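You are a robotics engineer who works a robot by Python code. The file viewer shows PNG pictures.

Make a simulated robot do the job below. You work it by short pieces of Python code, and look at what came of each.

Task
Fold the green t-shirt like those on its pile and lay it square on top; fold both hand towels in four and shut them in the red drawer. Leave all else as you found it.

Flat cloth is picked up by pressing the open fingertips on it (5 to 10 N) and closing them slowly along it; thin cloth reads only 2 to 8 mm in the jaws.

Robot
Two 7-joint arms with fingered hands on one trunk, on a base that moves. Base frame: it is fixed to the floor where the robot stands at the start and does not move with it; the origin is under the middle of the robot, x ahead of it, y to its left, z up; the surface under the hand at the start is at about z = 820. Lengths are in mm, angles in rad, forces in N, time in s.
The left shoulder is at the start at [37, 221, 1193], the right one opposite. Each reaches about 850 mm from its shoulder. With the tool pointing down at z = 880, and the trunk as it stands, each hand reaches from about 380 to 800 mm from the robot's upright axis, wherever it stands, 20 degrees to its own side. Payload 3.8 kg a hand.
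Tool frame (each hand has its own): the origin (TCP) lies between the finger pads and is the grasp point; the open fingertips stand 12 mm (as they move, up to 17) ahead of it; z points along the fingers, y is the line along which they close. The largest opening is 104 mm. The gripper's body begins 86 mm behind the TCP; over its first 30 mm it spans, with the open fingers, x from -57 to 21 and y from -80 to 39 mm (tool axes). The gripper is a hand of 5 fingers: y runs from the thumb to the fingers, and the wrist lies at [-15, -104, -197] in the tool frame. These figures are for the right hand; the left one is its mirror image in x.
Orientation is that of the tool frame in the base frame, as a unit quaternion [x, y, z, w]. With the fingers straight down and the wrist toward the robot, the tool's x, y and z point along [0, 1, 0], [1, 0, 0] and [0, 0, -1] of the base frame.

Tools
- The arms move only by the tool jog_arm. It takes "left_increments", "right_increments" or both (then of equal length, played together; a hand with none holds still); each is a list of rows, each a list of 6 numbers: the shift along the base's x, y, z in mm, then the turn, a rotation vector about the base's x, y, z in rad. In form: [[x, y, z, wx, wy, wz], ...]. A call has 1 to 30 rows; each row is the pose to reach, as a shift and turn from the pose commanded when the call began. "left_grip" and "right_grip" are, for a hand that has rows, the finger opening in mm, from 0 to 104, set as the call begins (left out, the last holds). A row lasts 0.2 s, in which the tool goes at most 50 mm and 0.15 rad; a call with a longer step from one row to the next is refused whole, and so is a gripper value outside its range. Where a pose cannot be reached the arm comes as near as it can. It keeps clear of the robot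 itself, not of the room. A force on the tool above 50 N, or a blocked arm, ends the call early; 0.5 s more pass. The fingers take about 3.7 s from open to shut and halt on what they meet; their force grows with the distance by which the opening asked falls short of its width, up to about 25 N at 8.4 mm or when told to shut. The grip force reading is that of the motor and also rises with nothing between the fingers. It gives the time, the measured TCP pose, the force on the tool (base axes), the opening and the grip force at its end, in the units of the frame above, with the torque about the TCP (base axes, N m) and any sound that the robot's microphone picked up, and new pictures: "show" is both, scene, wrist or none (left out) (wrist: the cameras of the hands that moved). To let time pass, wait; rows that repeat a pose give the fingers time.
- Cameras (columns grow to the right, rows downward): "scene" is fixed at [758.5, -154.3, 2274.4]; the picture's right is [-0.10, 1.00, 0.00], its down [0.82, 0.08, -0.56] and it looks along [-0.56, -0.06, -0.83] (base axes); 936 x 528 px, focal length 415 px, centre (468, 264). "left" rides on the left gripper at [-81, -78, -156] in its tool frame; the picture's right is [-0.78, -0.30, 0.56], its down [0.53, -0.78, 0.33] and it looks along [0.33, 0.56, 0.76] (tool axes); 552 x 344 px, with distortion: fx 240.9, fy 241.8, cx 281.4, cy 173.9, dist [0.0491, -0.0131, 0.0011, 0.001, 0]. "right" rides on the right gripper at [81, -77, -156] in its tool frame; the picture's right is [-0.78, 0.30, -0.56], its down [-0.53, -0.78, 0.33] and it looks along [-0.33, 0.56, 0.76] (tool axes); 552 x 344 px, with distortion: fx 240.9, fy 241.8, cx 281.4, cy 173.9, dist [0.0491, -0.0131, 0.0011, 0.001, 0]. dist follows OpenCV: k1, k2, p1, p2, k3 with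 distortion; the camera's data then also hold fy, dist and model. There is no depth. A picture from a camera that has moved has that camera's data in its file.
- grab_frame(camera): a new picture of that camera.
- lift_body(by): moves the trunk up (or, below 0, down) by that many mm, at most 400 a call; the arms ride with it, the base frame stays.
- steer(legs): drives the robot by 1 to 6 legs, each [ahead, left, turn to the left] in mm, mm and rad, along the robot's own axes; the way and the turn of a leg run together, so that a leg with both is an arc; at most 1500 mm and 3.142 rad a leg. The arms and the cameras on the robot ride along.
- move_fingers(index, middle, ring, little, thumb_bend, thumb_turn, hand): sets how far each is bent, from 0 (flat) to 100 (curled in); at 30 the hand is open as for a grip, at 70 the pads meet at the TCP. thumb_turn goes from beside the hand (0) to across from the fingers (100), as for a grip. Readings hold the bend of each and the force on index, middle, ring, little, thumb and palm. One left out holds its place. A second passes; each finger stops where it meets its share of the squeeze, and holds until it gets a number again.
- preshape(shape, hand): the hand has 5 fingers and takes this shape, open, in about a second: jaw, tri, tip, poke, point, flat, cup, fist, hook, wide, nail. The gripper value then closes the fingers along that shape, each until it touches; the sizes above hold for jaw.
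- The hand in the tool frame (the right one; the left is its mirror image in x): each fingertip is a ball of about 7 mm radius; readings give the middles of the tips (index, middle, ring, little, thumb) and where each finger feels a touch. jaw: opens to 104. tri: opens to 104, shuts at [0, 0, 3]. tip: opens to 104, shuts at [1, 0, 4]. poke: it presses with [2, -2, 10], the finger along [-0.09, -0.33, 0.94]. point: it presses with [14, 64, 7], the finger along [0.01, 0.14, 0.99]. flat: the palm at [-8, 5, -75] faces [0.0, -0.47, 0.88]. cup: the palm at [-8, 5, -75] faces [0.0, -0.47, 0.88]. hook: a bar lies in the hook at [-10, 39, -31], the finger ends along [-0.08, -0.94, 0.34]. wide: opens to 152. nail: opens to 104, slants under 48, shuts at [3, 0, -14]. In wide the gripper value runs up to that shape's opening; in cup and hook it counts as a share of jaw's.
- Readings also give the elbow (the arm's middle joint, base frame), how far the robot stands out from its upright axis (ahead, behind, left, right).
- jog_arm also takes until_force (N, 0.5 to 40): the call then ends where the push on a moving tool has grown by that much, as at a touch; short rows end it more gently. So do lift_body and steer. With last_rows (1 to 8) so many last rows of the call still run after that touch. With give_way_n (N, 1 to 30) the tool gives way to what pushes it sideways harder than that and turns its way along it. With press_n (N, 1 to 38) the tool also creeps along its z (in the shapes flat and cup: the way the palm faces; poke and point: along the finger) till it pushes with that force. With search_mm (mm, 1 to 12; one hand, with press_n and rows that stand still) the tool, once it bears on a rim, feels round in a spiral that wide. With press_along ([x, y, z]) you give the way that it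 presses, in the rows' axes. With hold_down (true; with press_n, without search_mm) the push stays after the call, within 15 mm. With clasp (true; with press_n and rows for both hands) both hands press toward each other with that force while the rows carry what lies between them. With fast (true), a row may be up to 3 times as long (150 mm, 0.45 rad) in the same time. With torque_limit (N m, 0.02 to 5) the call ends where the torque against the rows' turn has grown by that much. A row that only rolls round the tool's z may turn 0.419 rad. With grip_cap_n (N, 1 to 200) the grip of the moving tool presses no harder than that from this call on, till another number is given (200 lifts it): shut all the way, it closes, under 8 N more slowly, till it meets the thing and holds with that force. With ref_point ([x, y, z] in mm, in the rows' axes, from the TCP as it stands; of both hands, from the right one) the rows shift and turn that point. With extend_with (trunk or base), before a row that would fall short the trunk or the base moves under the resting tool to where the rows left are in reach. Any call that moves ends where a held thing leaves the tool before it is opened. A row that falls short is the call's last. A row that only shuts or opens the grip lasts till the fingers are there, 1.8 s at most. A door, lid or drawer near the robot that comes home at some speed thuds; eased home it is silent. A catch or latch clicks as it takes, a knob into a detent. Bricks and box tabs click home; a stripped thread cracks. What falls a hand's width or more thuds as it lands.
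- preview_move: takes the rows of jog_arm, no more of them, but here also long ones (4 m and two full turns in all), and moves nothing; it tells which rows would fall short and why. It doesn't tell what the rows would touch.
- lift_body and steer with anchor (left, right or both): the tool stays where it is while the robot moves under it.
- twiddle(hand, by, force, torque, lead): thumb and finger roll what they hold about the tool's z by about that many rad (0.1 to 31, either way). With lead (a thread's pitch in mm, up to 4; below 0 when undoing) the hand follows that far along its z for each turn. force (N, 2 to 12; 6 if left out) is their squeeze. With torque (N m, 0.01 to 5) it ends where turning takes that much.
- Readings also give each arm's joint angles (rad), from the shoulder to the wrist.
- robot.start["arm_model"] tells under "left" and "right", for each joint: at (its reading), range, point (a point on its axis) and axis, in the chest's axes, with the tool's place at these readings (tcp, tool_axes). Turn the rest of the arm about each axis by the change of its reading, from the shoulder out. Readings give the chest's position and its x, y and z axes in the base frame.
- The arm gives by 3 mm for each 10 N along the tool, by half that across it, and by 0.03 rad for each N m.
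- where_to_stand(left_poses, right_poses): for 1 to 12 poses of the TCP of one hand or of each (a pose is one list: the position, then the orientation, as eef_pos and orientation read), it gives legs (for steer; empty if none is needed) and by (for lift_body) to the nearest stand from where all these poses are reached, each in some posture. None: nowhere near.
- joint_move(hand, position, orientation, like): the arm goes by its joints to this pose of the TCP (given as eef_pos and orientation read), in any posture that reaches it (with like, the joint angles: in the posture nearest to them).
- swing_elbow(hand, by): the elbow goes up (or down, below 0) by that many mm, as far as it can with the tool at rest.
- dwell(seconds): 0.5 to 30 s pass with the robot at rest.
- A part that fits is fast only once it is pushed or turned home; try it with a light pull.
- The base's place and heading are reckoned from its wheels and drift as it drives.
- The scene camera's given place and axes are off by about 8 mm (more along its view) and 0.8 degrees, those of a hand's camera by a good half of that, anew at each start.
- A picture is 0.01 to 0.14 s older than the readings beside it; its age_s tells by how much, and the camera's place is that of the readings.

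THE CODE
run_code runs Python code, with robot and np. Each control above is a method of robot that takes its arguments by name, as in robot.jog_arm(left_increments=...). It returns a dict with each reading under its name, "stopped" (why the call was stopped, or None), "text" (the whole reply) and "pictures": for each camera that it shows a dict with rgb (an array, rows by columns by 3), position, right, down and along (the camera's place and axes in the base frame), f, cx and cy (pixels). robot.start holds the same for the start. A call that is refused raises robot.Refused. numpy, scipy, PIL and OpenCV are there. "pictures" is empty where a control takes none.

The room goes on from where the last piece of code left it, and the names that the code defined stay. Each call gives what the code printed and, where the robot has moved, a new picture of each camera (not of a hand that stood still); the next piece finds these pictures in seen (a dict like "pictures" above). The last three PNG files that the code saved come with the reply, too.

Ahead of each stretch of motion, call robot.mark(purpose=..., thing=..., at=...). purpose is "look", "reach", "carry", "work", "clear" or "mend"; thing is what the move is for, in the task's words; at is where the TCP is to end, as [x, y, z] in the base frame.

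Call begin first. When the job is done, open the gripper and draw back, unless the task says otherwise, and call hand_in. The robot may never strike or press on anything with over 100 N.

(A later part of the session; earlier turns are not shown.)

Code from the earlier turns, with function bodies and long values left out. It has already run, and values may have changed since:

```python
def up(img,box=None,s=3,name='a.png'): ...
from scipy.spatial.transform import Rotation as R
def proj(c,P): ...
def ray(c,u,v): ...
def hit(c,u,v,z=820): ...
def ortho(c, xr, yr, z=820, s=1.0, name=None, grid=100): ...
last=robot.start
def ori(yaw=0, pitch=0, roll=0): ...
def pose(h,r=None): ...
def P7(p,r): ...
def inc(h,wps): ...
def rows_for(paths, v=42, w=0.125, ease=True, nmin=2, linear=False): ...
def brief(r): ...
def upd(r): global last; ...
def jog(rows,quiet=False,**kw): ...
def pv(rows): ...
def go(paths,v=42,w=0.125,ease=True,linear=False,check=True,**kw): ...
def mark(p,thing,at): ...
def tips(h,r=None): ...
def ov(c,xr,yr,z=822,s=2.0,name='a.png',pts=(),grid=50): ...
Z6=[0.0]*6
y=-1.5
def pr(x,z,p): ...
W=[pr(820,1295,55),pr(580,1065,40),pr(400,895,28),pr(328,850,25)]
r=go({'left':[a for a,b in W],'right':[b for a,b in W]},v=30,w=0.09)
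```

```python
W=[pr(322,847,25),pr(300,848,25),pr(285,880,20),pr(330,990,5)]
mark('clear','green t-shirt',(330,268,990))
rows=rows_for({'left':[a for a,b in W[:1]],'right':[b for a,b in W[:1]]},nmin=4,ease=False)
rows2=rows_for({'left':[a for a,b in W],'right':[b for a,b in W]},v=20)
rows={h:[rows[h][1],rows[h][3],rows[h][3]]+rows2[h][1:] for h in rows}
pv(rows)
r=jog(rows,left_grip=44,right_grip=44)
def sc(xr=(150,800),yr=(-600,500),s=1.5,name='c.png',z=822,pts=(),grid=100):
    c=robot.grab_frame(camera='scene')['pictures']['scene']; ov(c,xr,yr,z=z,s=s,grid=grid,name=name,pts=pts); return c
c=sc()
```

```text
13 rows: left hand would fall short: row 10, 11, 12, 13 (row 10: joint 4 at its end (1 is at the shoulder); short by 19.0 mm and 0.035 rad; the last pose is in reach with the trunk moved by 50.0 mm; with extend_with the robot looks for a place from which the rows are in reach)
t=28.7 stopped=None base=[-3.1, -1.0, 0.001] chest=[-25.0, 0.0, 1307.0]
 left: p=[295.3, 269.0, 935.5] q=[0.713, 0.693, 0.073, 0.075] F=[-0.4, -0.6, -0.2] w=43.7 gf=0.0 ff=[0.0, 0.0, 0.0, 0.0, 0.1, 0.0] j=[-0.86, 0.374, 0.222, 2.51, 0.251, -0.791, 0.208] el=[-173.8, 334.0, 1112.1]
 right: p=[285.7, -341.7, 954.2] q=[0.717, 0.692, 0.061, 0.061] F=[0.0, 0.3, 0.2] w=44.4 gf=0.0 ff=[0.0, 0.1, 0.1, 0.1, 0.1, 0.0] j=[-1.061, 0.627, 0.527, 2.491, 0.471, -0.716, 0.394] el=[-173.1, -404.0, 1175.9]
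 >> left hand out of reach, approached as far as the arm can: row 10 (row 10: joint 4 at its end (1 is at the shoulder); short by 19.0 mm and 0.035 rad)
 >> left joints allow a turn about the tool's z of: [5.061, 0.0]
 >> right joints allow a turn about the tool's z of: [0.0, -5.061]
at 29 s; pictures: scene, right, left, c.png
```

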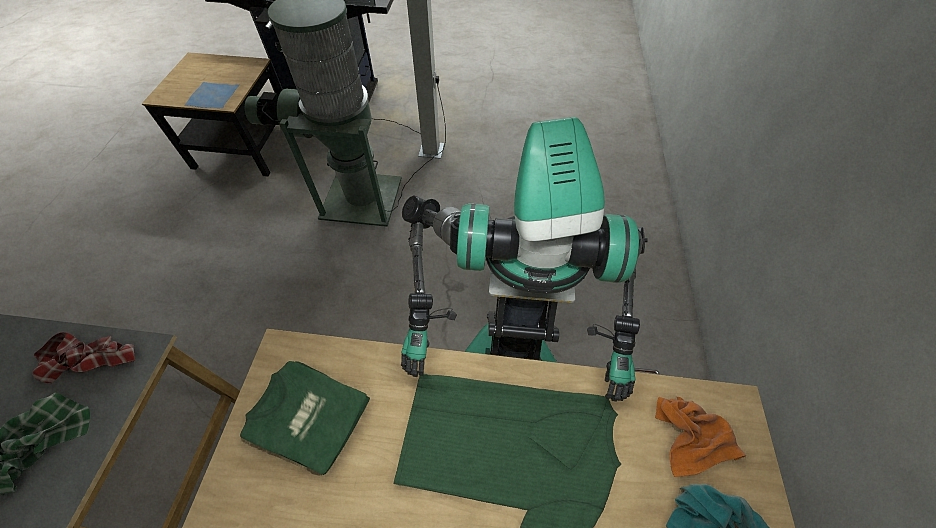

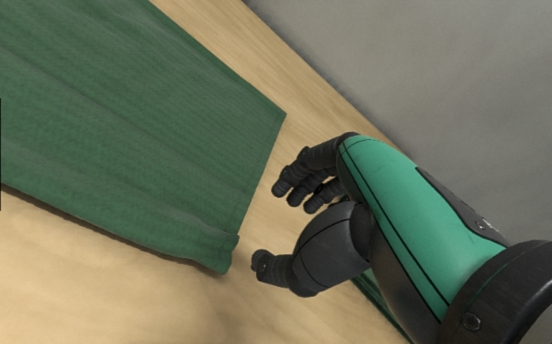

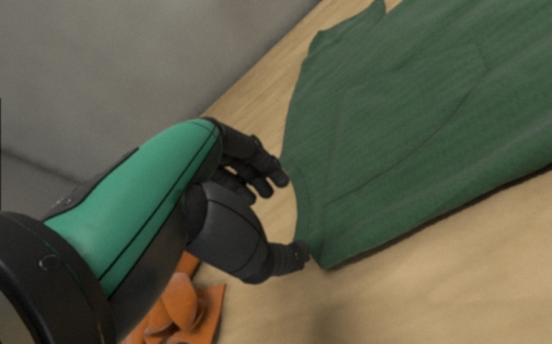

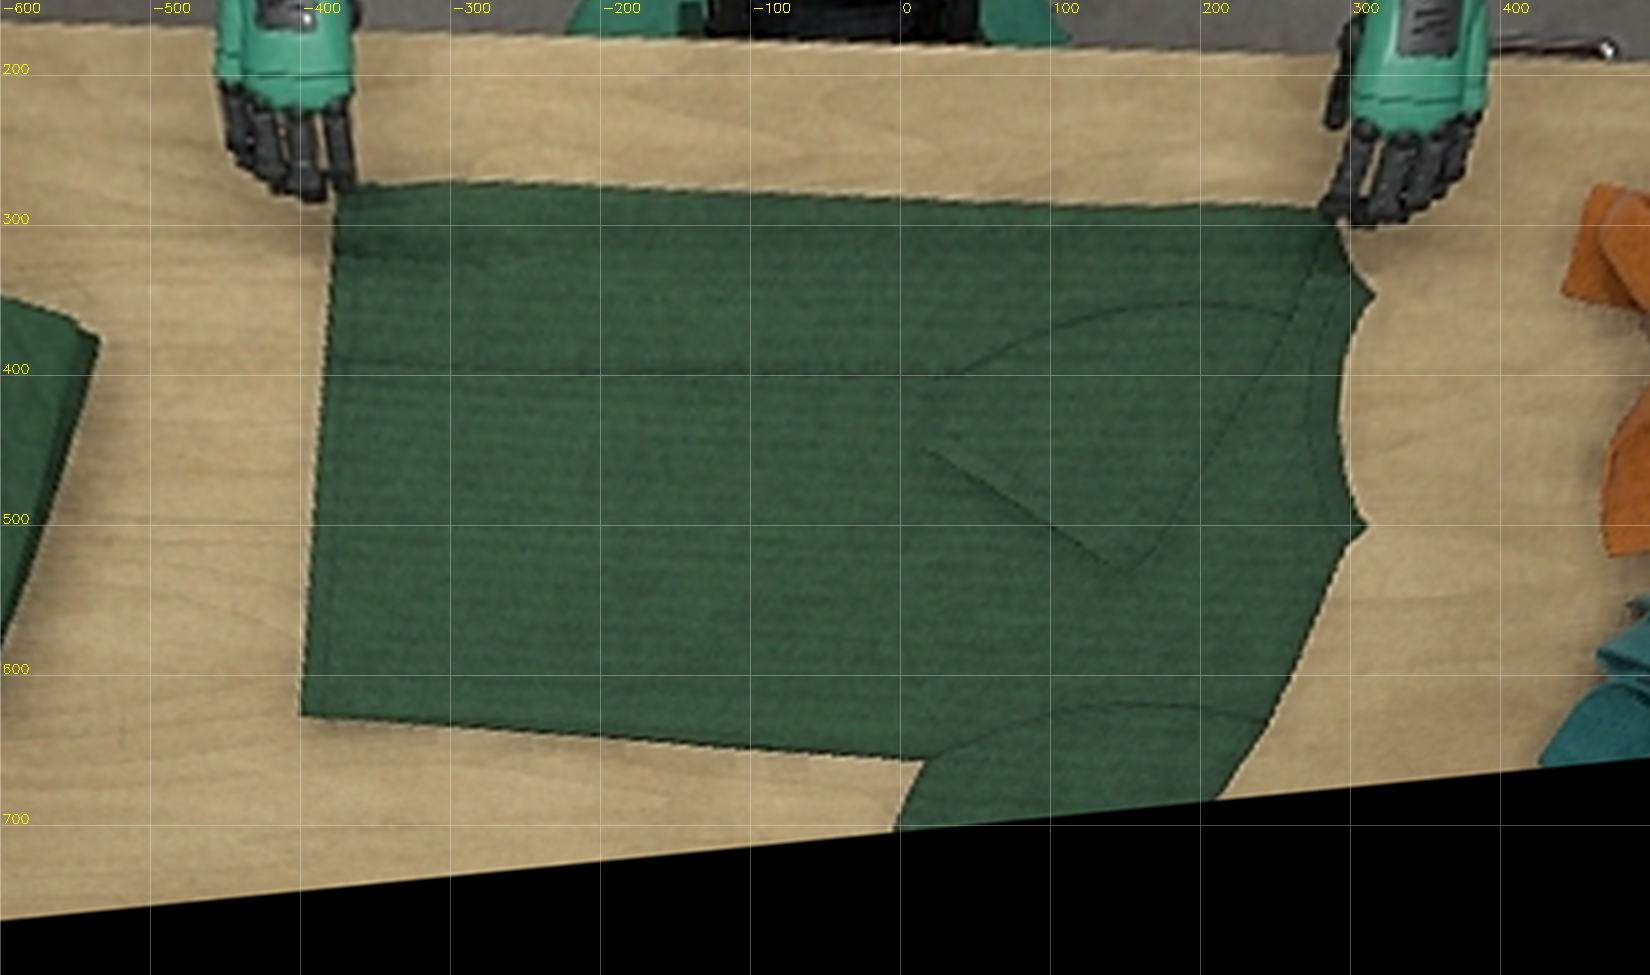

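```python
from scipy.optimize import least_squares
AM=robot.start['arm_model']
def fk(h,q):
    m=AM[h]; Rm=np.eye(3); t=np.zeros(3); pts=[]
    for i in range(7):
        a=np.array(m['axis'][i]); a=a/np.linalg.norm(a); p=np.array(m['point'][i])
        pts.append(Rm@p+t)
        Ri=R.from_rotvec(a*(q[i]-m['at'][i])).as_matrix()
        t=t+Rm@(p-Ri@p); Rm=Rm@Ri
    return Rm@np.array(m['tcp'])+t, Rm@np.array(m['tool_axes']).T, pts
def chest(z,base=(-3,-1,0)):
    x=np.interp(z,[900,1197,1308,1400],[55,0,-21.5,-39]); a=np.interp(z,[900,1197,1308,1400],[0.30,0.095,0.018,-0.045])
    Rz=R.from_euler('z',base[2]); return np.array([base[0],base[1],0])+Rz.apply([x,0,z]),(Rz*R.from_euler('y',a)).as_matrix()
def ik(h,p,r,z,base=(-3,-1,0),q0=None,n=6,marg=0.04):
    cp,cR=chest(z,base); pl=cR.T@(np.array(p)-cp); Rl=cR.T@r.as_matrix()
    lo,hi=np.array(AM[h]['range']).T; lo=lo+marg; hi=hi-marg; mid=(lo+hi)/2
    def f(q):
        a,b,_=fk(h,q); return np.r_[a-pl,200*R.from_matrix(b@Rl.T).as_rotvec(),0.3*(q-mid)/(hi-lo)*2]
    rng=np.random.default_rng(0); best=None
    for k in range(n):
        s=np.array(q0 if q0 is not None else [0.6,0.6,-0.3,1.5,0.6,-1.1,0.2])+(k>0)*rng.normal(0,0.6,7)
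        o=least_squares(f,np.clip(s,lo+1e-3,hi-1e-3),bounds=(lo,hi),max_nfev=60)
        e=np.linalg.norm(o.fun[:6])
        if best is None or e<best[0]: best=(e,o.x)
        if e<0.5: break
    return round(best[0],1),best[1].round(2),(cp+cR@fk(h,best[1])[2][3]).round()
cp=np.array(last['chest position']); cR=np.array(last['chest axes']).T
for h in('left','right'): print(cp+cR@fk(h,last[h+'_joint angles'])[0],last[h+'_eef_pos'])
for z in (1197,1150,1110,1070):
    print(z)
    for p,o in [((750,118,830),ori(-4)),((765,118,830),ori(-4)),((560,130,1010),ori(-4)),((375,140,850),ori(-4,0)),((375,140,850),ori(-4,15)),((340,140,850),ori(-4,0)),((340,140,850),ori(-30,0))]:
        print('  ',p,ik('left',p,o,z))
```

```text
[295.25879039 269.30761876 936.4153033 ] [295.3, 269.0, 935.5]
[ 285.32856001 -341.49014978  954.66128187] [285.7, -341.7, 954.2]
1197
   (750, 118, 830) (np.float64(11.6), array([ 1.36, -0.03, -1.29,  0.19,  1.08, -0.66,  0.24]), array([ 317.,  183., 1114.]))
   (765, 118, 830) (np.float64(23.0), array([ 1.36, -0.03, -1.3 ,  0.19,  1.07, -0.62,  0.25]), array([ 317.,  184., 1114.]))
   (560, 130, 1010) (np.float64(0.0), array([ 1.04,  0.6 , -0.75,  1.83,  0.66, -1.6 ,  0.71]), array([ 254.,  367., 1062.]))
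   (375, 140, 850) (np.float64(0.0), array([ 0.27,  0.89, -0.72,  2.4 ,  0.25, -1.41,  0.97]), array([  93.,  435., 1001.]))
   (375, 140, 850) (np.float64(0.0), array([ 0.02,  0.92, -0.69,  2.46, -0.17, -1.19,  1.09]), array([  45.,  441., 1001.]))
   (340, 140, 850) (np.float64(6.0), array([ 0.92,  1.13, -1.45,  2.47,  0.32, -1.33,  1.39]), array([ 150.,  472., 1094.]))
   (340, 140, 850) (np.float64(0.0), array([ 0.03,  1.03, -0.48,  2.46,  0.53, -1.11,  0.49]), array([  52.,  462., 1029.]))
1150
   (750, 118, 830) (np.float64(0.0), array([ 1.36,  0.04, -0.88,  0.43,  0.66, -0.89,  0.28]), array([ 327.,  210., 1066.]))
   (765, 118, 830) (np.float64(7.8), array([ 1.48, -0.03, -1.32,  0.19,  1.14, -0.74,  0.22]), array([ 331.,  183., 1089.]))
   (560, 130, 1010) (np.float64(0.0), array([ 1.14,  0.57, -0.7 ,  1.85,  0.71, -1.71,  0.7 ]), array([ 275.,  362., 1030.]))
   (375, 140, 850) (np.float64(6.3), array([ 0.91,  1.1 , -1.18,  2.47,  0.51, -1.42,  1.25]), array([ 163.,  468., 1042.]))
   (375, 140, 850) (np.float64(30.9), array([ 1.34,  1.09, -1.8 ,  2.47,  0.15, -1.33,  1.6 ]), array([ 194.,  465., 1083.]))
   (340, 140, 850) (np.float64(31.1), array([ 1.3 ,  1.09, -1.57,  2.47,  0.63, -1.4 ,  1.39]), array([ 193.,  465., 1082.]))
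   (340, 140, 850) (np.float64(21.3), array([-0.07, -0.26,  0.01,  2.47,  0.13, -1.81, -0.6 ]), array([ 20., 144., 863.]))
1110
   (750, 118, 830) (np.float64(0.0), array([ 1.35,  0.13, -0.8 ,  0.67,  0.58, -1.05,  0.33]), array([ 332.,  235., 1016.]))
   (765, 118, 830) (np.float64(0.0), array([ 1.44,  0.  , -0.67,  0.4 ,  0.51, -0.96,  0.21]), array([ 339.,  202., 1043.]))
   (560, 130, 1010) (np.float64(0.0), array([ 1.24,  0.54, -0.66,  1.84,  0.74, -1.81,  0.68]), array([ 294.,  353., 1004.]))
   (375, 140, 850) (np.float64(20.7), array([ 1.26,  1.1 , -1.32,  2.47,  0.76, -1.47,  1.28]), array([ 197.,  467., 1040.]))
   (375, 140, 850) (np.float64(52.3), array([ 1.4 ,  1.04, -1.59,  2.47,  0.45, -1.45,  1.46]), array([ 216.,  457., 1048.]))
   (340, 140, 850) (np.float64(44.8), array([ 1.48,  1.06, -1.52,  2.47,  0.87, -1.49,  1.36]), array([ 216.,  461., 1064.]))
   (340, 140, 850) (np.float64(35.3), array([ 0.15,  0.05, -0.06,  2.47,  0.38, -1.97, -0.23]), array([ 82., 233., 812.]))
1070
   (750, 118, 830) (np.float64(0.0), array([ 1.38,  0.16, -0.75,  0.8 ,  0.55, -1.18,  0.34]), array([339., 246., 977.]))
   (765, 118, 830) (np.float64(0.0), array([ 1.44,  0.08, -0.71,  0.62,  0.54, -1.11,  0.27]), array([345., 225., 996.]))
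   (560, 130, 1010) (np.float64(0.0), array([ 1.37,  0.52, -0.65,  1.82,  0.79, -1.88,  0.69]), array([312., 349., 986.]))
   (375, 140, 850) (np.float64(29.1), array([ 1.73,  1.1 , -1.57,  2.47,  1.01, -1.45,  1.34]), array([ 219.,  467., 1059.]))
   (375, 140, 850) (np.float64(64.4), array([ 1.53,  1.01, -1.47,  2.47,  0.73, -1.55,  1.38]), array([ 236.,  452., 1027.]))
   (340, 140, 850) (np.float64(52.2), array([ 1.76,  1.05, -1.58,  2.47,  1.11, -1.52,  1.37]), array([ 231.,  458., 1065.]))
   (340, 140, 850) (np.float64(43.5), array([ 1.98,  1.3 , -1.83,  2.47,  1.32, -1.05,  0.7 ]), array([ 164.,  494., 1080.]))
at 29 s; pictures: none, as the robot has not moved
```

```python
mark('reach','green t-shirt',(755,118,865))
go({'left':[((430,225,985),ori(-2,6)),((690,125,1075),ori(-4,0))],'right':[((400,-350,995),ori(-2,4)),((585,-364,1075),ori(-4,0))]},left_grip=40,right_grip=38,quiet=True)
r=upd(robot.lift_body(by=-180)); brief(r)
r=go({'left':[((752,118,868),ori(-4,0))],'right':[((592,-366,868),ori(-4,0))]},v=25,show='both')
P=r['pictures']
ov(P['left'],(600,900),(-50,300),s=3,pts=tips('left'),name='a.png')
ov(P['right'],(450,750),(-500,-150),s=3,pts=tips('right'),name='b.png');
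```

```text
t=34.4 stopped=None base=[-3.1, -1.0, 0.001] chest=[20.2, -0.1, 1123.6]
 left: p=[689.4, 125.0, 897.8] q=[0.731, 0.683, 0.002, 0.001] F=[-0.3, 0.2, 0.2] w=41.4 gf=0.0 ff=[0.1, 0.0, 0.0, 0.1, 0.0, 0.1] j=[1.059, 0.099, -0.351, 1.29, 0.211, -1.468, 0.248] el=[303.1, 239.9, 953.2]
 right: p=[584.4, -364.6, 897.9] q=[0.728, 0.685, -0.001, 0.0] F=[0.3, 0.5, 0.1] w=37.7 gf=0.1 ff=[0.1, 0.0, 0.0, 0.0, 0.0, 0.0] j=[0.703, 0.819, -0.18, 1.733, 0.738, -1.449, 0.297] el=[187.1, -430.9, 956.0]
t=36.4 stopped=None base=[-3.1, -1.0, 0.001] chest=[20.9, -0.1, 1124.2]
 left: p=[752.6, 118.4, 865.2] q=[0.731, 0.682, 0.001, 0.0] F=[-0.1, -0.1, 0.1] w=41.4 gf=0.1 ff=[0.1, 0.0, 0.1, 0.0, 0.1, 0.1] j=[1.288, 0.052, -0.476, 0.775, 0.311, -1.176, 0.239] el=[333.9, 222.9, 1011.9]
 right: p=[593.1, -365.6, 866.3] q=[0.731, 0.682, 0.002, 0.002] F=[0.1, 0.2, 0.0] w=37.7 gf=0.1 ff=[0.1, 0.0, 0.1, 0.1, 0.0, 0.0] j=[0.661, 0.796, -0.197, 1.691, 0.698, -1.367, 0.293] el=[183.1, -425.9, 946.9]
 >> left joints allow a turn about the tool's z of: [0.524, -0.698]
 >> right joints allow a turn about the tool's z of: [2.443, -1.745]
at 36 s; pictures: scene, right, left, a.png, b.png
```

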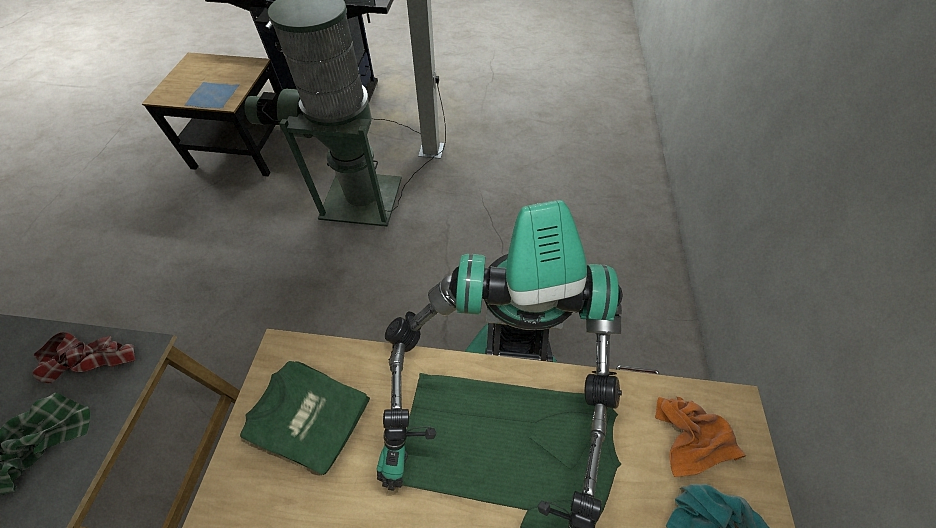

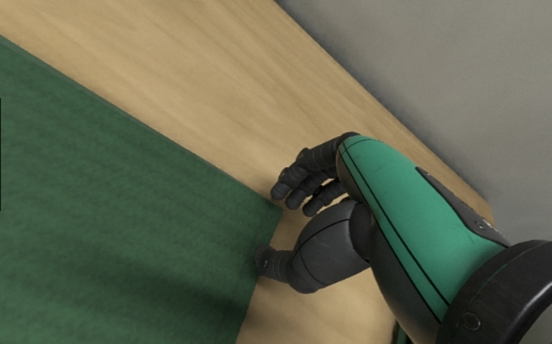

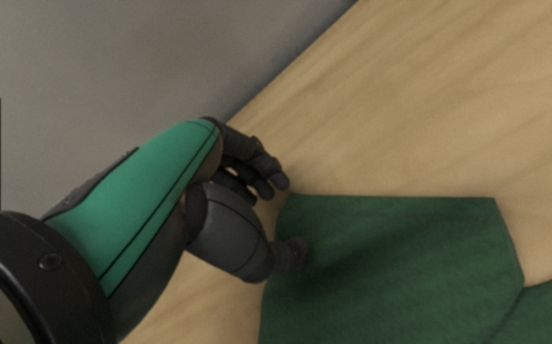

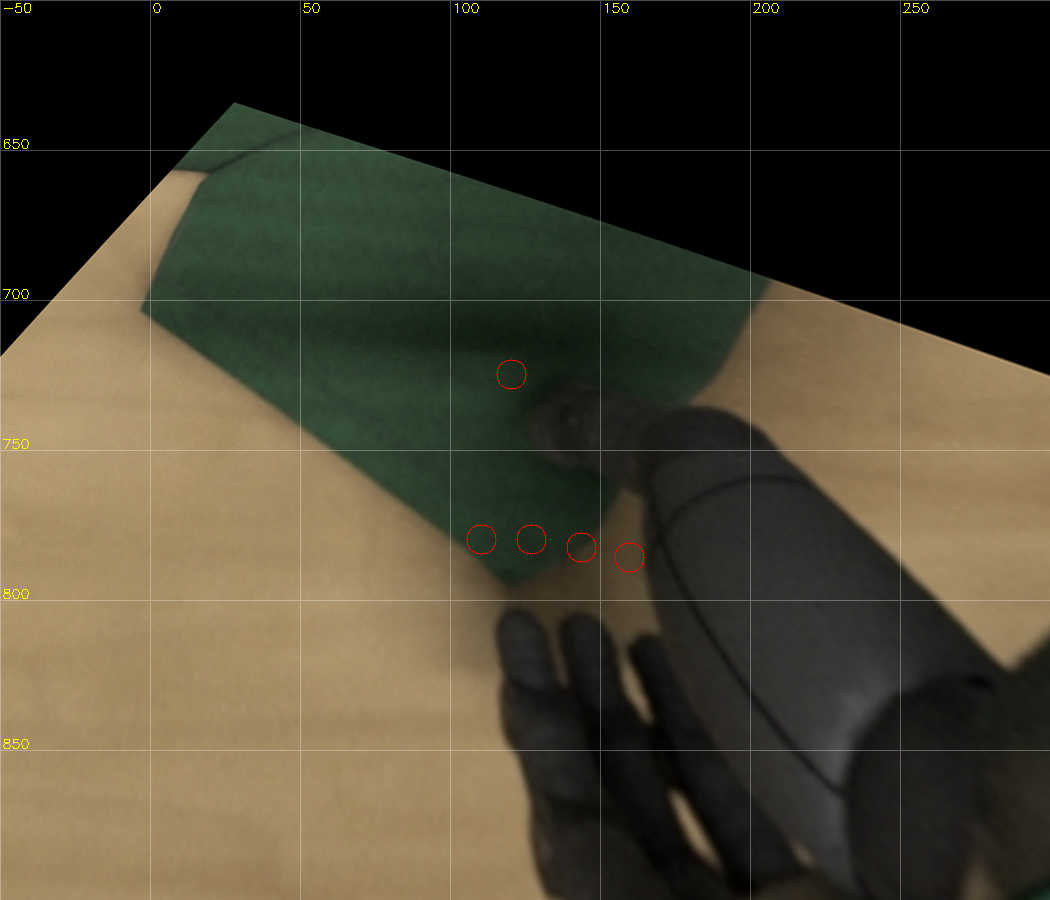

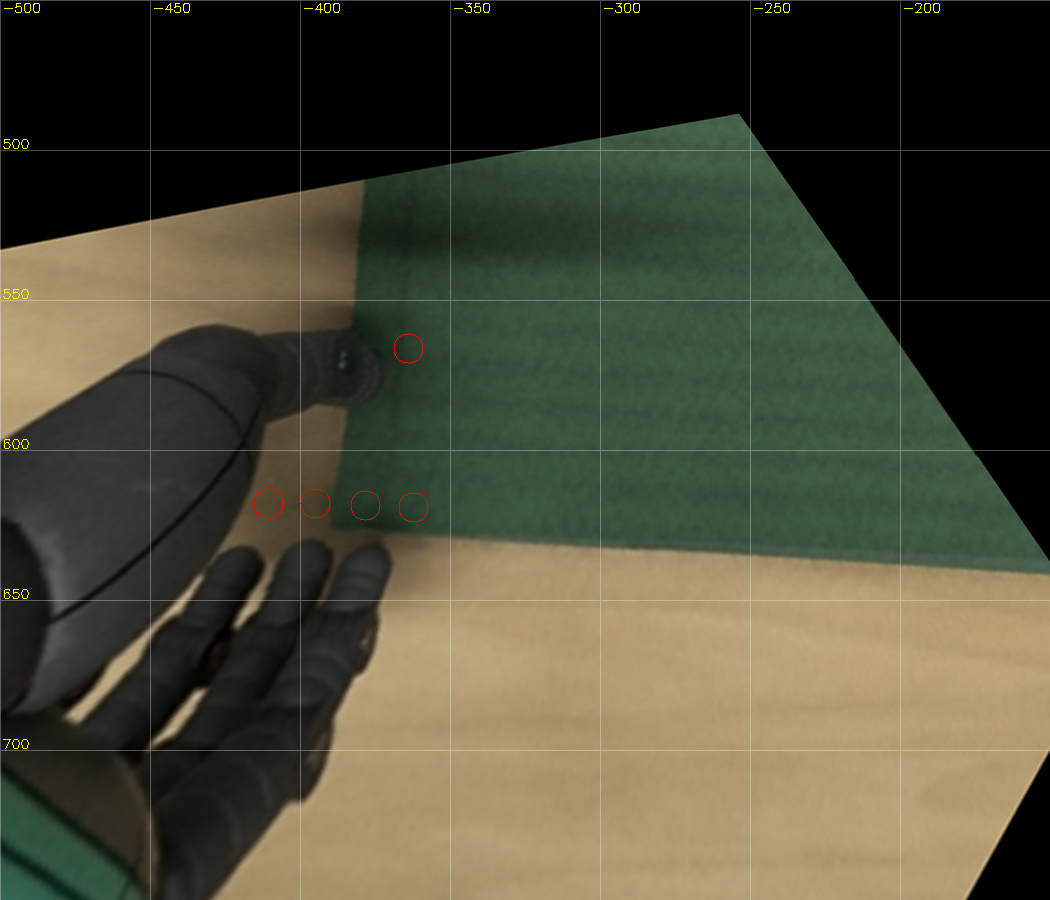

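```python
mark('reach','green t-shirt',(750,121,830))
go({'left':[((750,121,838),ori(-4))],'right':[((591,-363,838),ori(-4))]},v=20,quiet=True)
r=jog({'left':[Z6]*5,'right':[Z6]*5},press_n=7)
mark('work','green t-shirt',(736,122,830))
rw=[[-14*min(1,(i+1)/9),1*min(1,(i+1)/9),0,0,0,0] for i in range(12)]
r=jog({'left':rw,'right':rw},press_n=7,left_grip=0,right_grip=0)
print(tips('left').round(1),tips('right').round(1))
c=sc()
```

```text
t=39.1 stopped=None base=[-3.1, -1.0, 0.001] chest=[19.2, 0.2, 1124.4]
 left: p=[749.4, 120.6, 830.3] q=[0.731, 0.682, 0.001, 0.001] F=[0.3, 0.4, 6.8] w=39.2 gf=0.1 ff=[0.0, 0.1, 0.0, 0.0, 0.0, 0.0] j=[1.239, 0.051, -0.478, 0.747, 0.3, -1.103, 0.237] el=[327.9, 221.9, 999.0]
 right: p=[590.6, -363.3, 830.4] q=[0.731, 0.682, 0.0, 0.001] F=[0.7, 0.3, 6.8] w=38.5 gf=0.0 ff=[0.0, 0.1, 0.0, 0.0, 0.1, 0.0] j=[0.6, 0.778, -0.209, 1.67, 0.665, -1.292, 0.295] el=[174.0, -421.9, 936.0]
 >> left joints allow a turn about the tool's z of: [0.524, -0.698]
 >> right joints allow a turn about the tool's z of: [2.443, -1.745]
t=41.9 stopped=None base=[-3.2, -1.0, 0.001] chest=[19.0, 0.0, 1124.3]
 left: p=[735.6, 121.6, 831.3] q=[0.731, 0.682, 0.001, 0.001] F=[0.0, 0.5, 6.9] w=0.0 gf=25.3 ff=[0.0, 0.0, 0.1, 0.1, 0.1, 0.0] j=[1.171, 0.086, -0.478, 0.888, 0.293, -1.164, 0.262] el=[319.1, 232.1, 980.9]
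 right: p=[576.5, -362.4, 831.9] q=[0.731, 0.682, 0.0, 0.003] F=[0.0, -0.8, 6.4] w=0.0 gf=24.6 ff=[0.0, 0.1, 0.0, 0.0, 0.0, 0.0] j=[0.543, 0.803, -0.178, 1.735, 0.674, -1.3, 0.318] el=[161.1, -427.7, 935.0]
 >> left joints allow a turn about the tool's z of: [0.698, -0.873]
 >> right joints allow a turn about the tool's z of: [1.396, -1.92]
[[739.2 115.6 825.9]
 [737.9 130.9 825.9]
 [736.8 149.2 831.7]
 [741.  164.8 843. ]
 [727.6 122.  827.2]] [[ 581.7 -356.7  825.9]
 [ 579.6 -371.5  826.6]
 [ 572.8 -388.5  832.3]
 [ 574.6 -404.9  843.4]
 [ 567.  -361.2  828.2]]
at 42 s; pictures: scene, right, left, c.png
```

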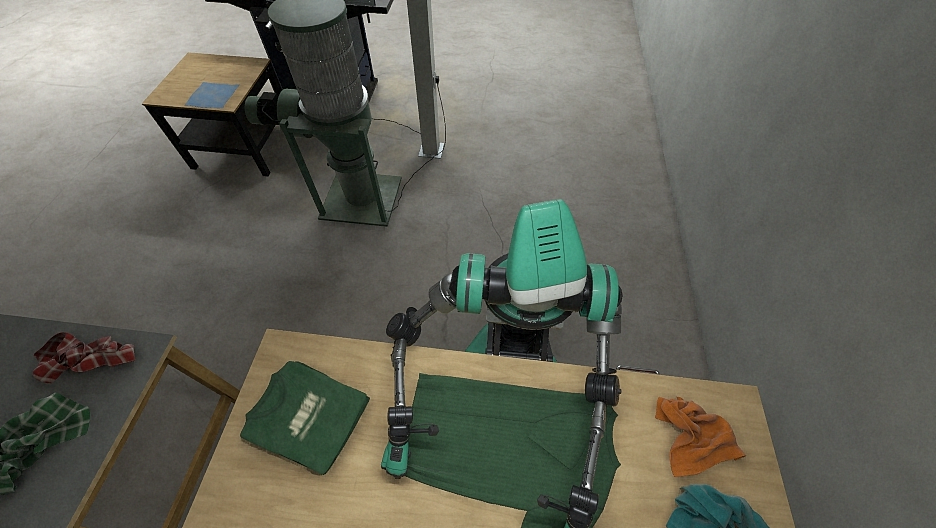

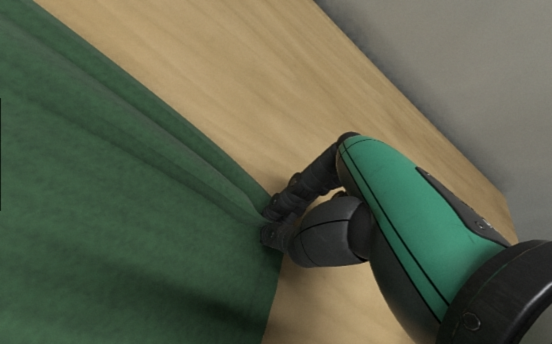

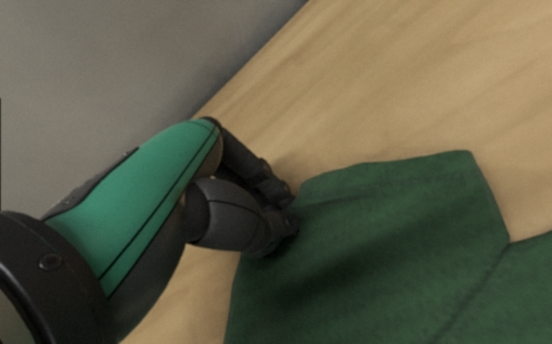

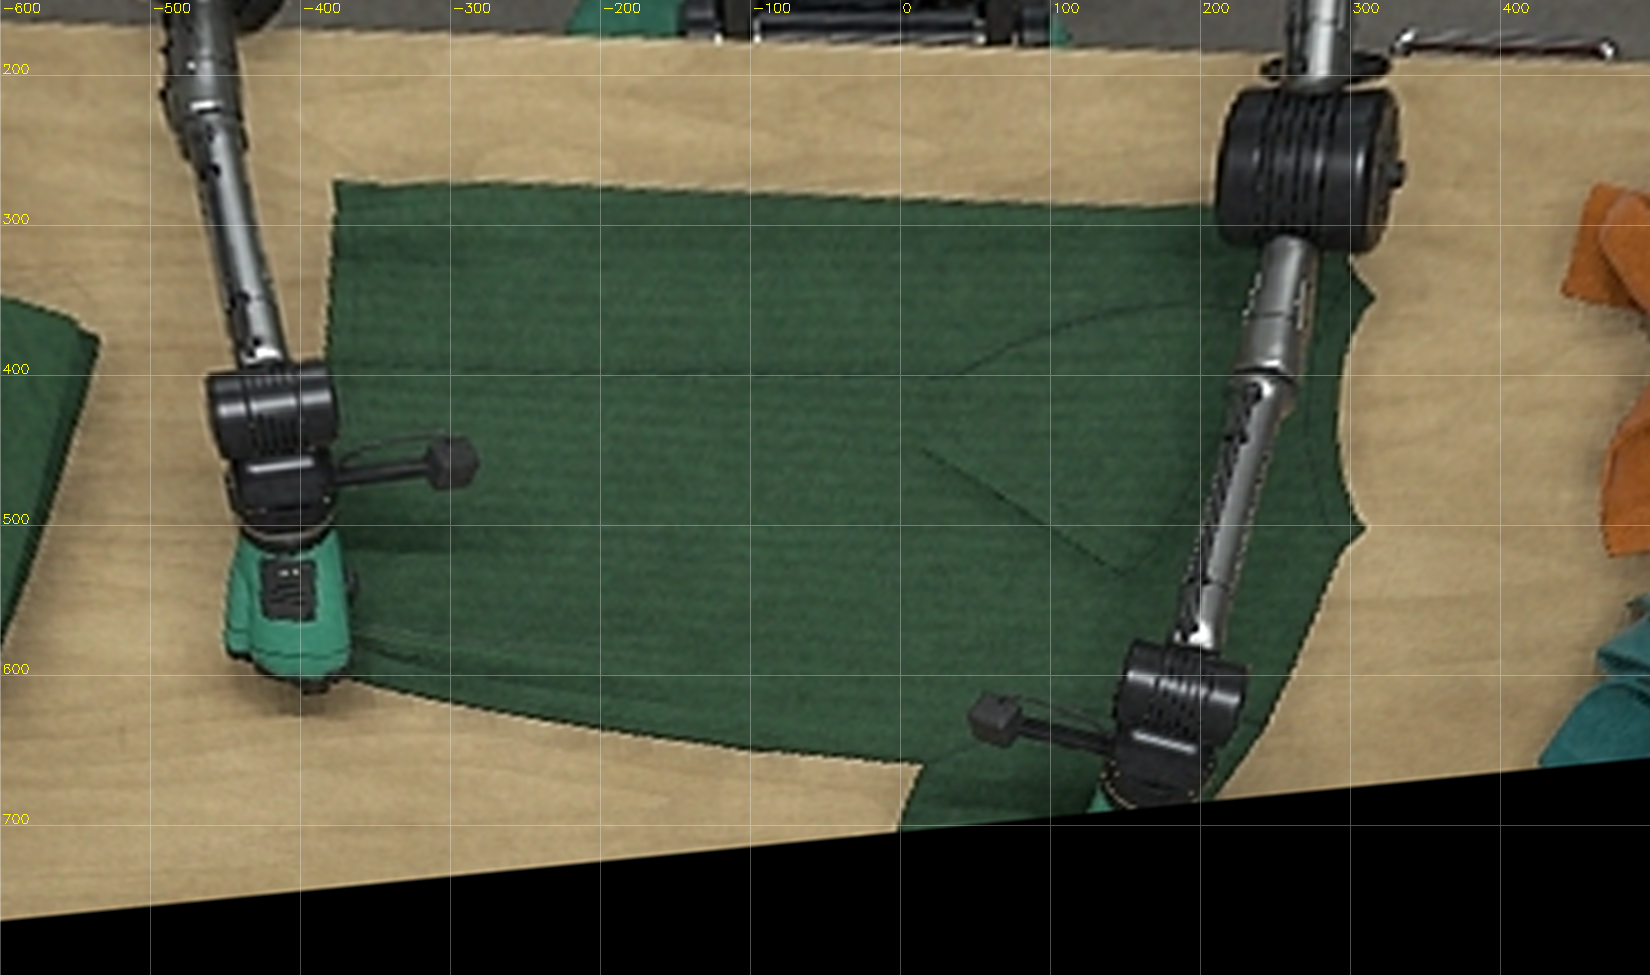

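```python
mark('work','green t-shirt',(575,132,990))
go({'left':[((715,123,862),ori(-4)),((575,132,918),ori(-4,5))],'right':[((570,-362,850),ori(-4)),((532,-363,882),ori(-4,12))]},v=24,quiet=True)
r=upd(robot.lift_body(by=72,anchor='right')); brief(r)
c=sc()
```

```text
t=46.8 stopped=None base=[-3.1, -1.0, 0.001] chest=[-2.6, -0.1, 1197.9]
 left: p=[575.4, 131.3, 984.0] q=[0.73, 0.682, 0.028, 0.032] F=[-0.1, -0.2, -0.1] w=0.0 gf=24.5 ff=[0.1, 0.0, 0.0, 0.0, 0.0, 0.0] j=[0.723, 0.297, -0.408, 1.838, 0.274, -1.599, 0.414] el=[224.9, 295.0, 982.0]
 right: p=[532.5, -362.3, 876.1] q=[0.728, 0.678, 0.068, 0.073] F=[-0.1, 0.6, -0.1] w=0.0 gf=25.1 ff=[0.0, 0.0, 0.0, 0.1, 0.0, 0.1] j=[0.12, 0.792, -0.023, 1.902, 0.538, -1.016, 0.377] el=[72.2, -429.0, 990.0]
at 47 s; pictures: scene, right, left, c.png
```

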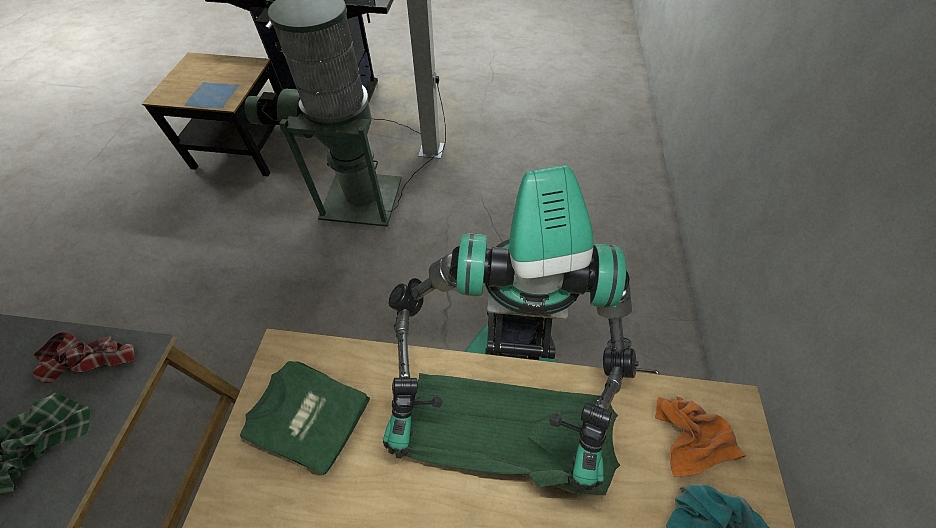

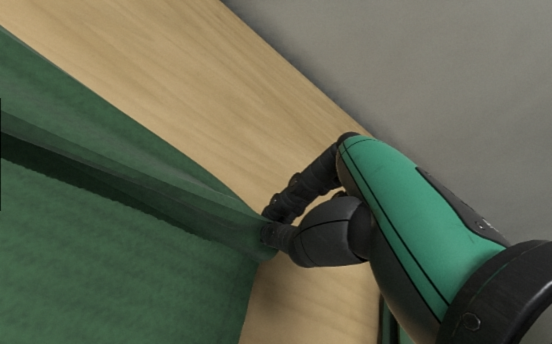

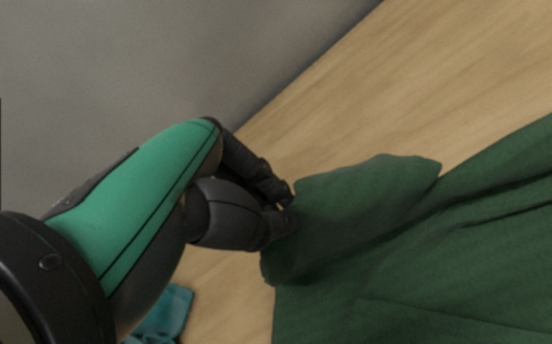

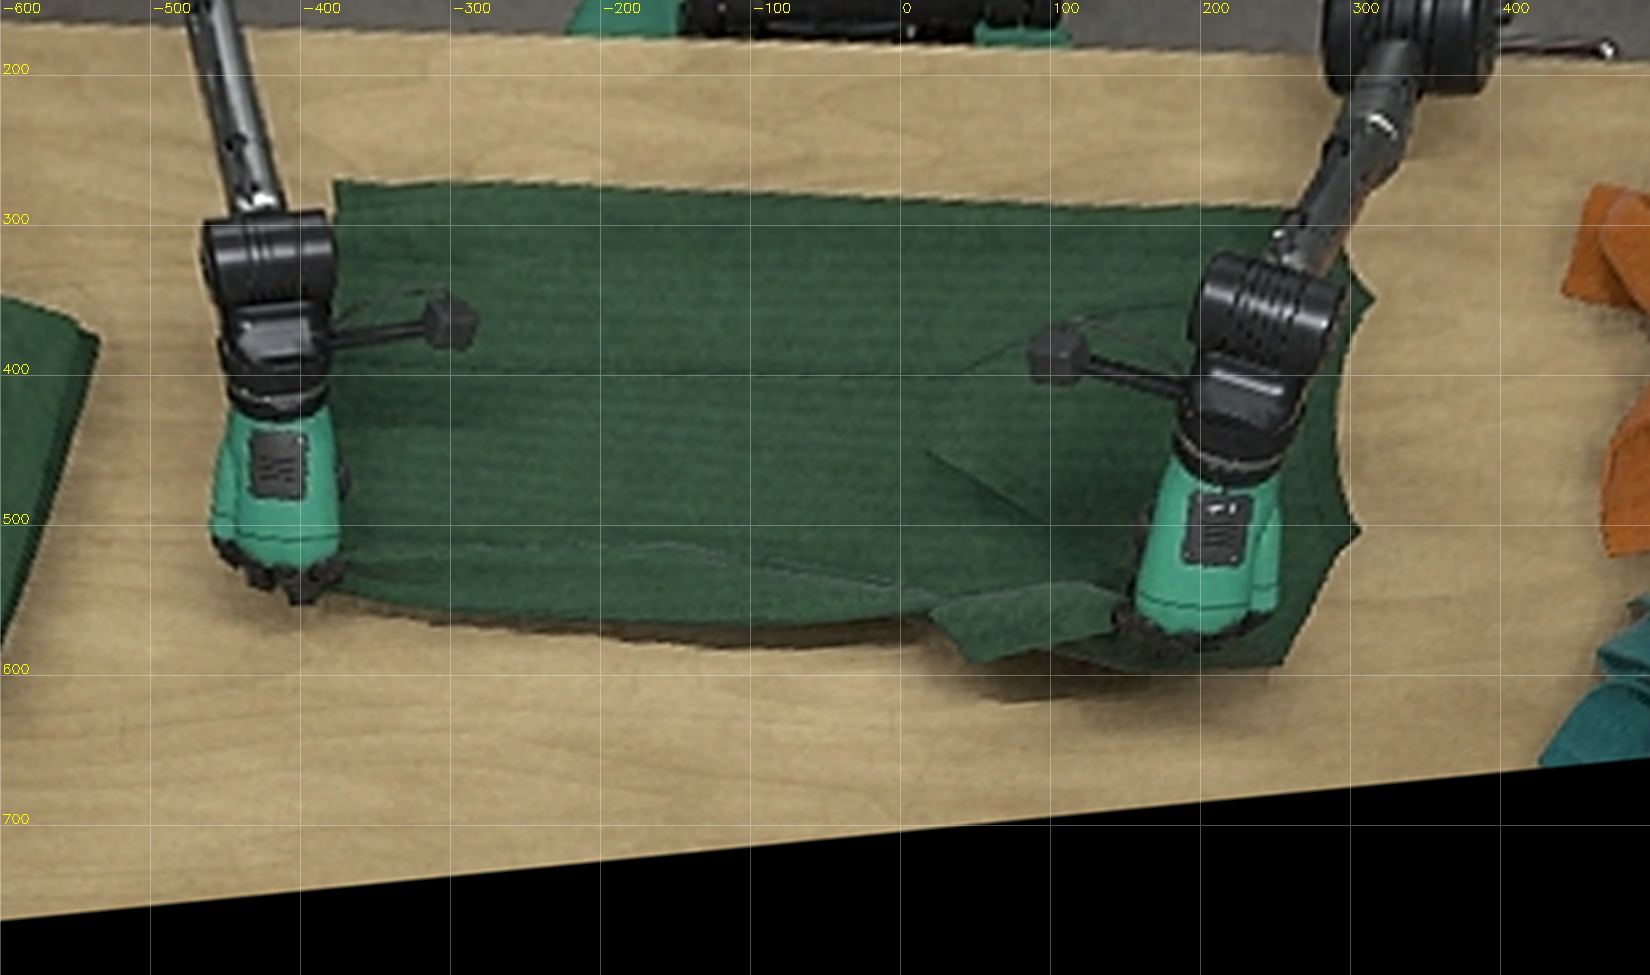

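```python
mark('work','green t-shirt',(380,140,852))
r=go({'left':[((490,136,950),ori(-6,10)),((382,140,853),ori(-8,12))],'right':[((510,-362,872),ori(-4,20)),((490,-362,851),ori(-4,28))]},v=22)
c=sc()
```

```text
t=50.0 stopped=None base=[-3.1, -1.0, 0.001] chest=[-2.9, 0.0, 1197.9]
 left: p=[381.5, 139.8, 853.8] q=[0.751, 0.653, 0.068, 0.078] F=[0.2, -0.8, -0.2] w=0.0 gf=25.3 ff=[0.0, 0.0, 0.1, 0.1, 0.0, 0.1] j=[-0.194, 0.597, -0.377, 2.443, -0.037, -1.164, 0.604] el=[-7.1, 376.3, 949.0]
 right: p=[489.5, -362.9, 851.8] q=[0.711, 0.66, 0.169, 0.175] F=[-0.2, 0.7, 0.3] w=0.0 gf=25.0 ff=[0.0, 0.1, 0.0, 0.1, 0.0, 0.0] j=[-0.29, 0.618, 0.176, 2.051, 0.288, -0.578, 0.4] el=[-24.2, -393.8, 965.7]
 >> left joints allow a turn about the tool's z of: [4.887, -1.047]
 >> right joints allow a turn about the tool's z of: [0.873, -0.698]
at 50 s; pictures: scene, right, left, c.png
```

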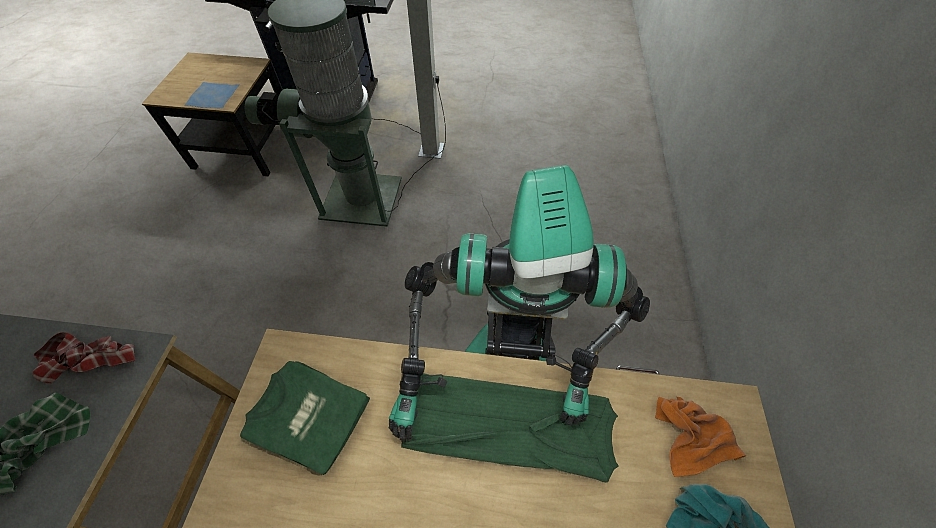

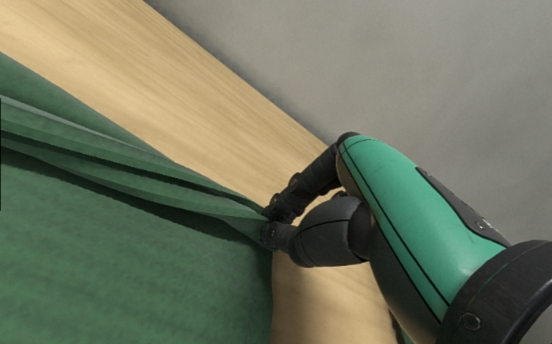

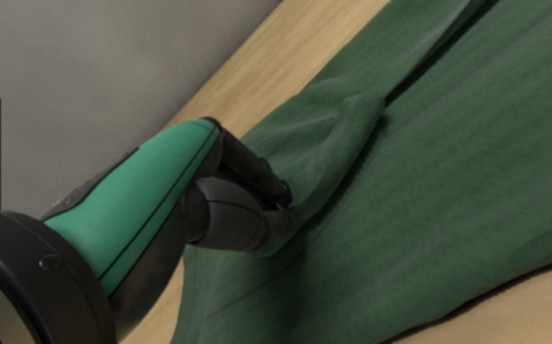

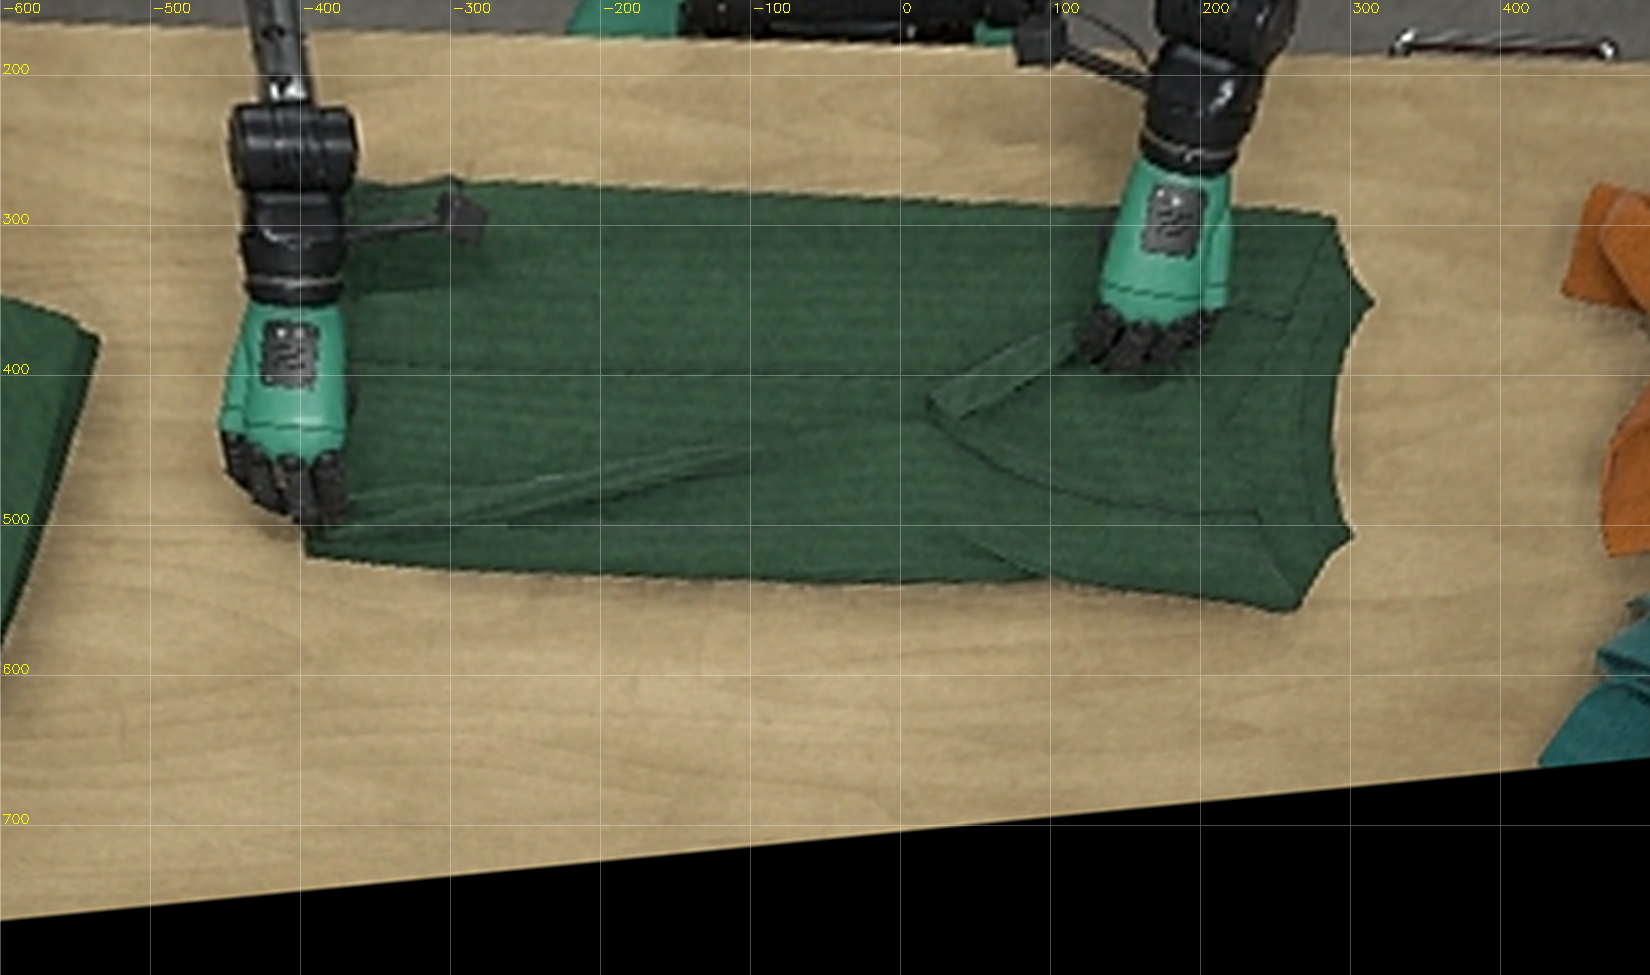

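```python
paths={'left':[((380,142,846),ori(-10,8)),((374,148,845),ori(-14,4)),((358,160,847),ori(-24,0)),((375,185,885),ori(-35,0))],
       'right':[((491,-362,846),ori(-4,20)),((480,-361,844),ori(-4,10)),((432,-358,845),ori(-4,6)),((420,-345,890),ori(5,2))]}
rows=rows_for(paths,v=14,w=0.07); p=pv(rows)
if 'would fall short' not in p['text']:
    mark('clear','green t-shirt',(375,185,885))
    r=jog(rows,left_grip=42,right_grip=42); c=sc()
```

```text
14 rows: every row is in reach
t=55.6 stopped=None base=[-3.1, -1.0, 0.001] chest=[-2.9, -0.2, 1197.7]
 left: p=[375.7, 186.1, 885.3] q=[0.889, 0.459, 0.002, 0.001] F=[-0.1, 0.1, 0.3] w=43.7 gf=0.0 ff=[0.0, 0.1, 0.0, 0.0, 0.1, 0.0] j=[-0.045, 0.937, -0.138, 2.382, 0.852, -1.183, 0.11] el=[42.0, 453.8, 1016.2]
 right: p=[419.6, -344.7, 890.7] q=[0.674, 0.738, 0.011, 0.011] F=[-0.1, 0.2, 0.1] w=42.5 gf=0.0 ff=[0.1, 0.0, 0.1, 0.0, 0.0, 0.0] j=[-0.304, 0.944, 0.3, 2.22, 0.817, -1.129, 0.3] el=[-1.0, -463.2, 1032.1]
 >> left joints allow a turn about the tool's z of: [3.665, -1.745]
 >> right joints allow a turn about the tool's z of: [1.222, -3.491]
at 56 s; pictures: scene, right, left, c.png
```

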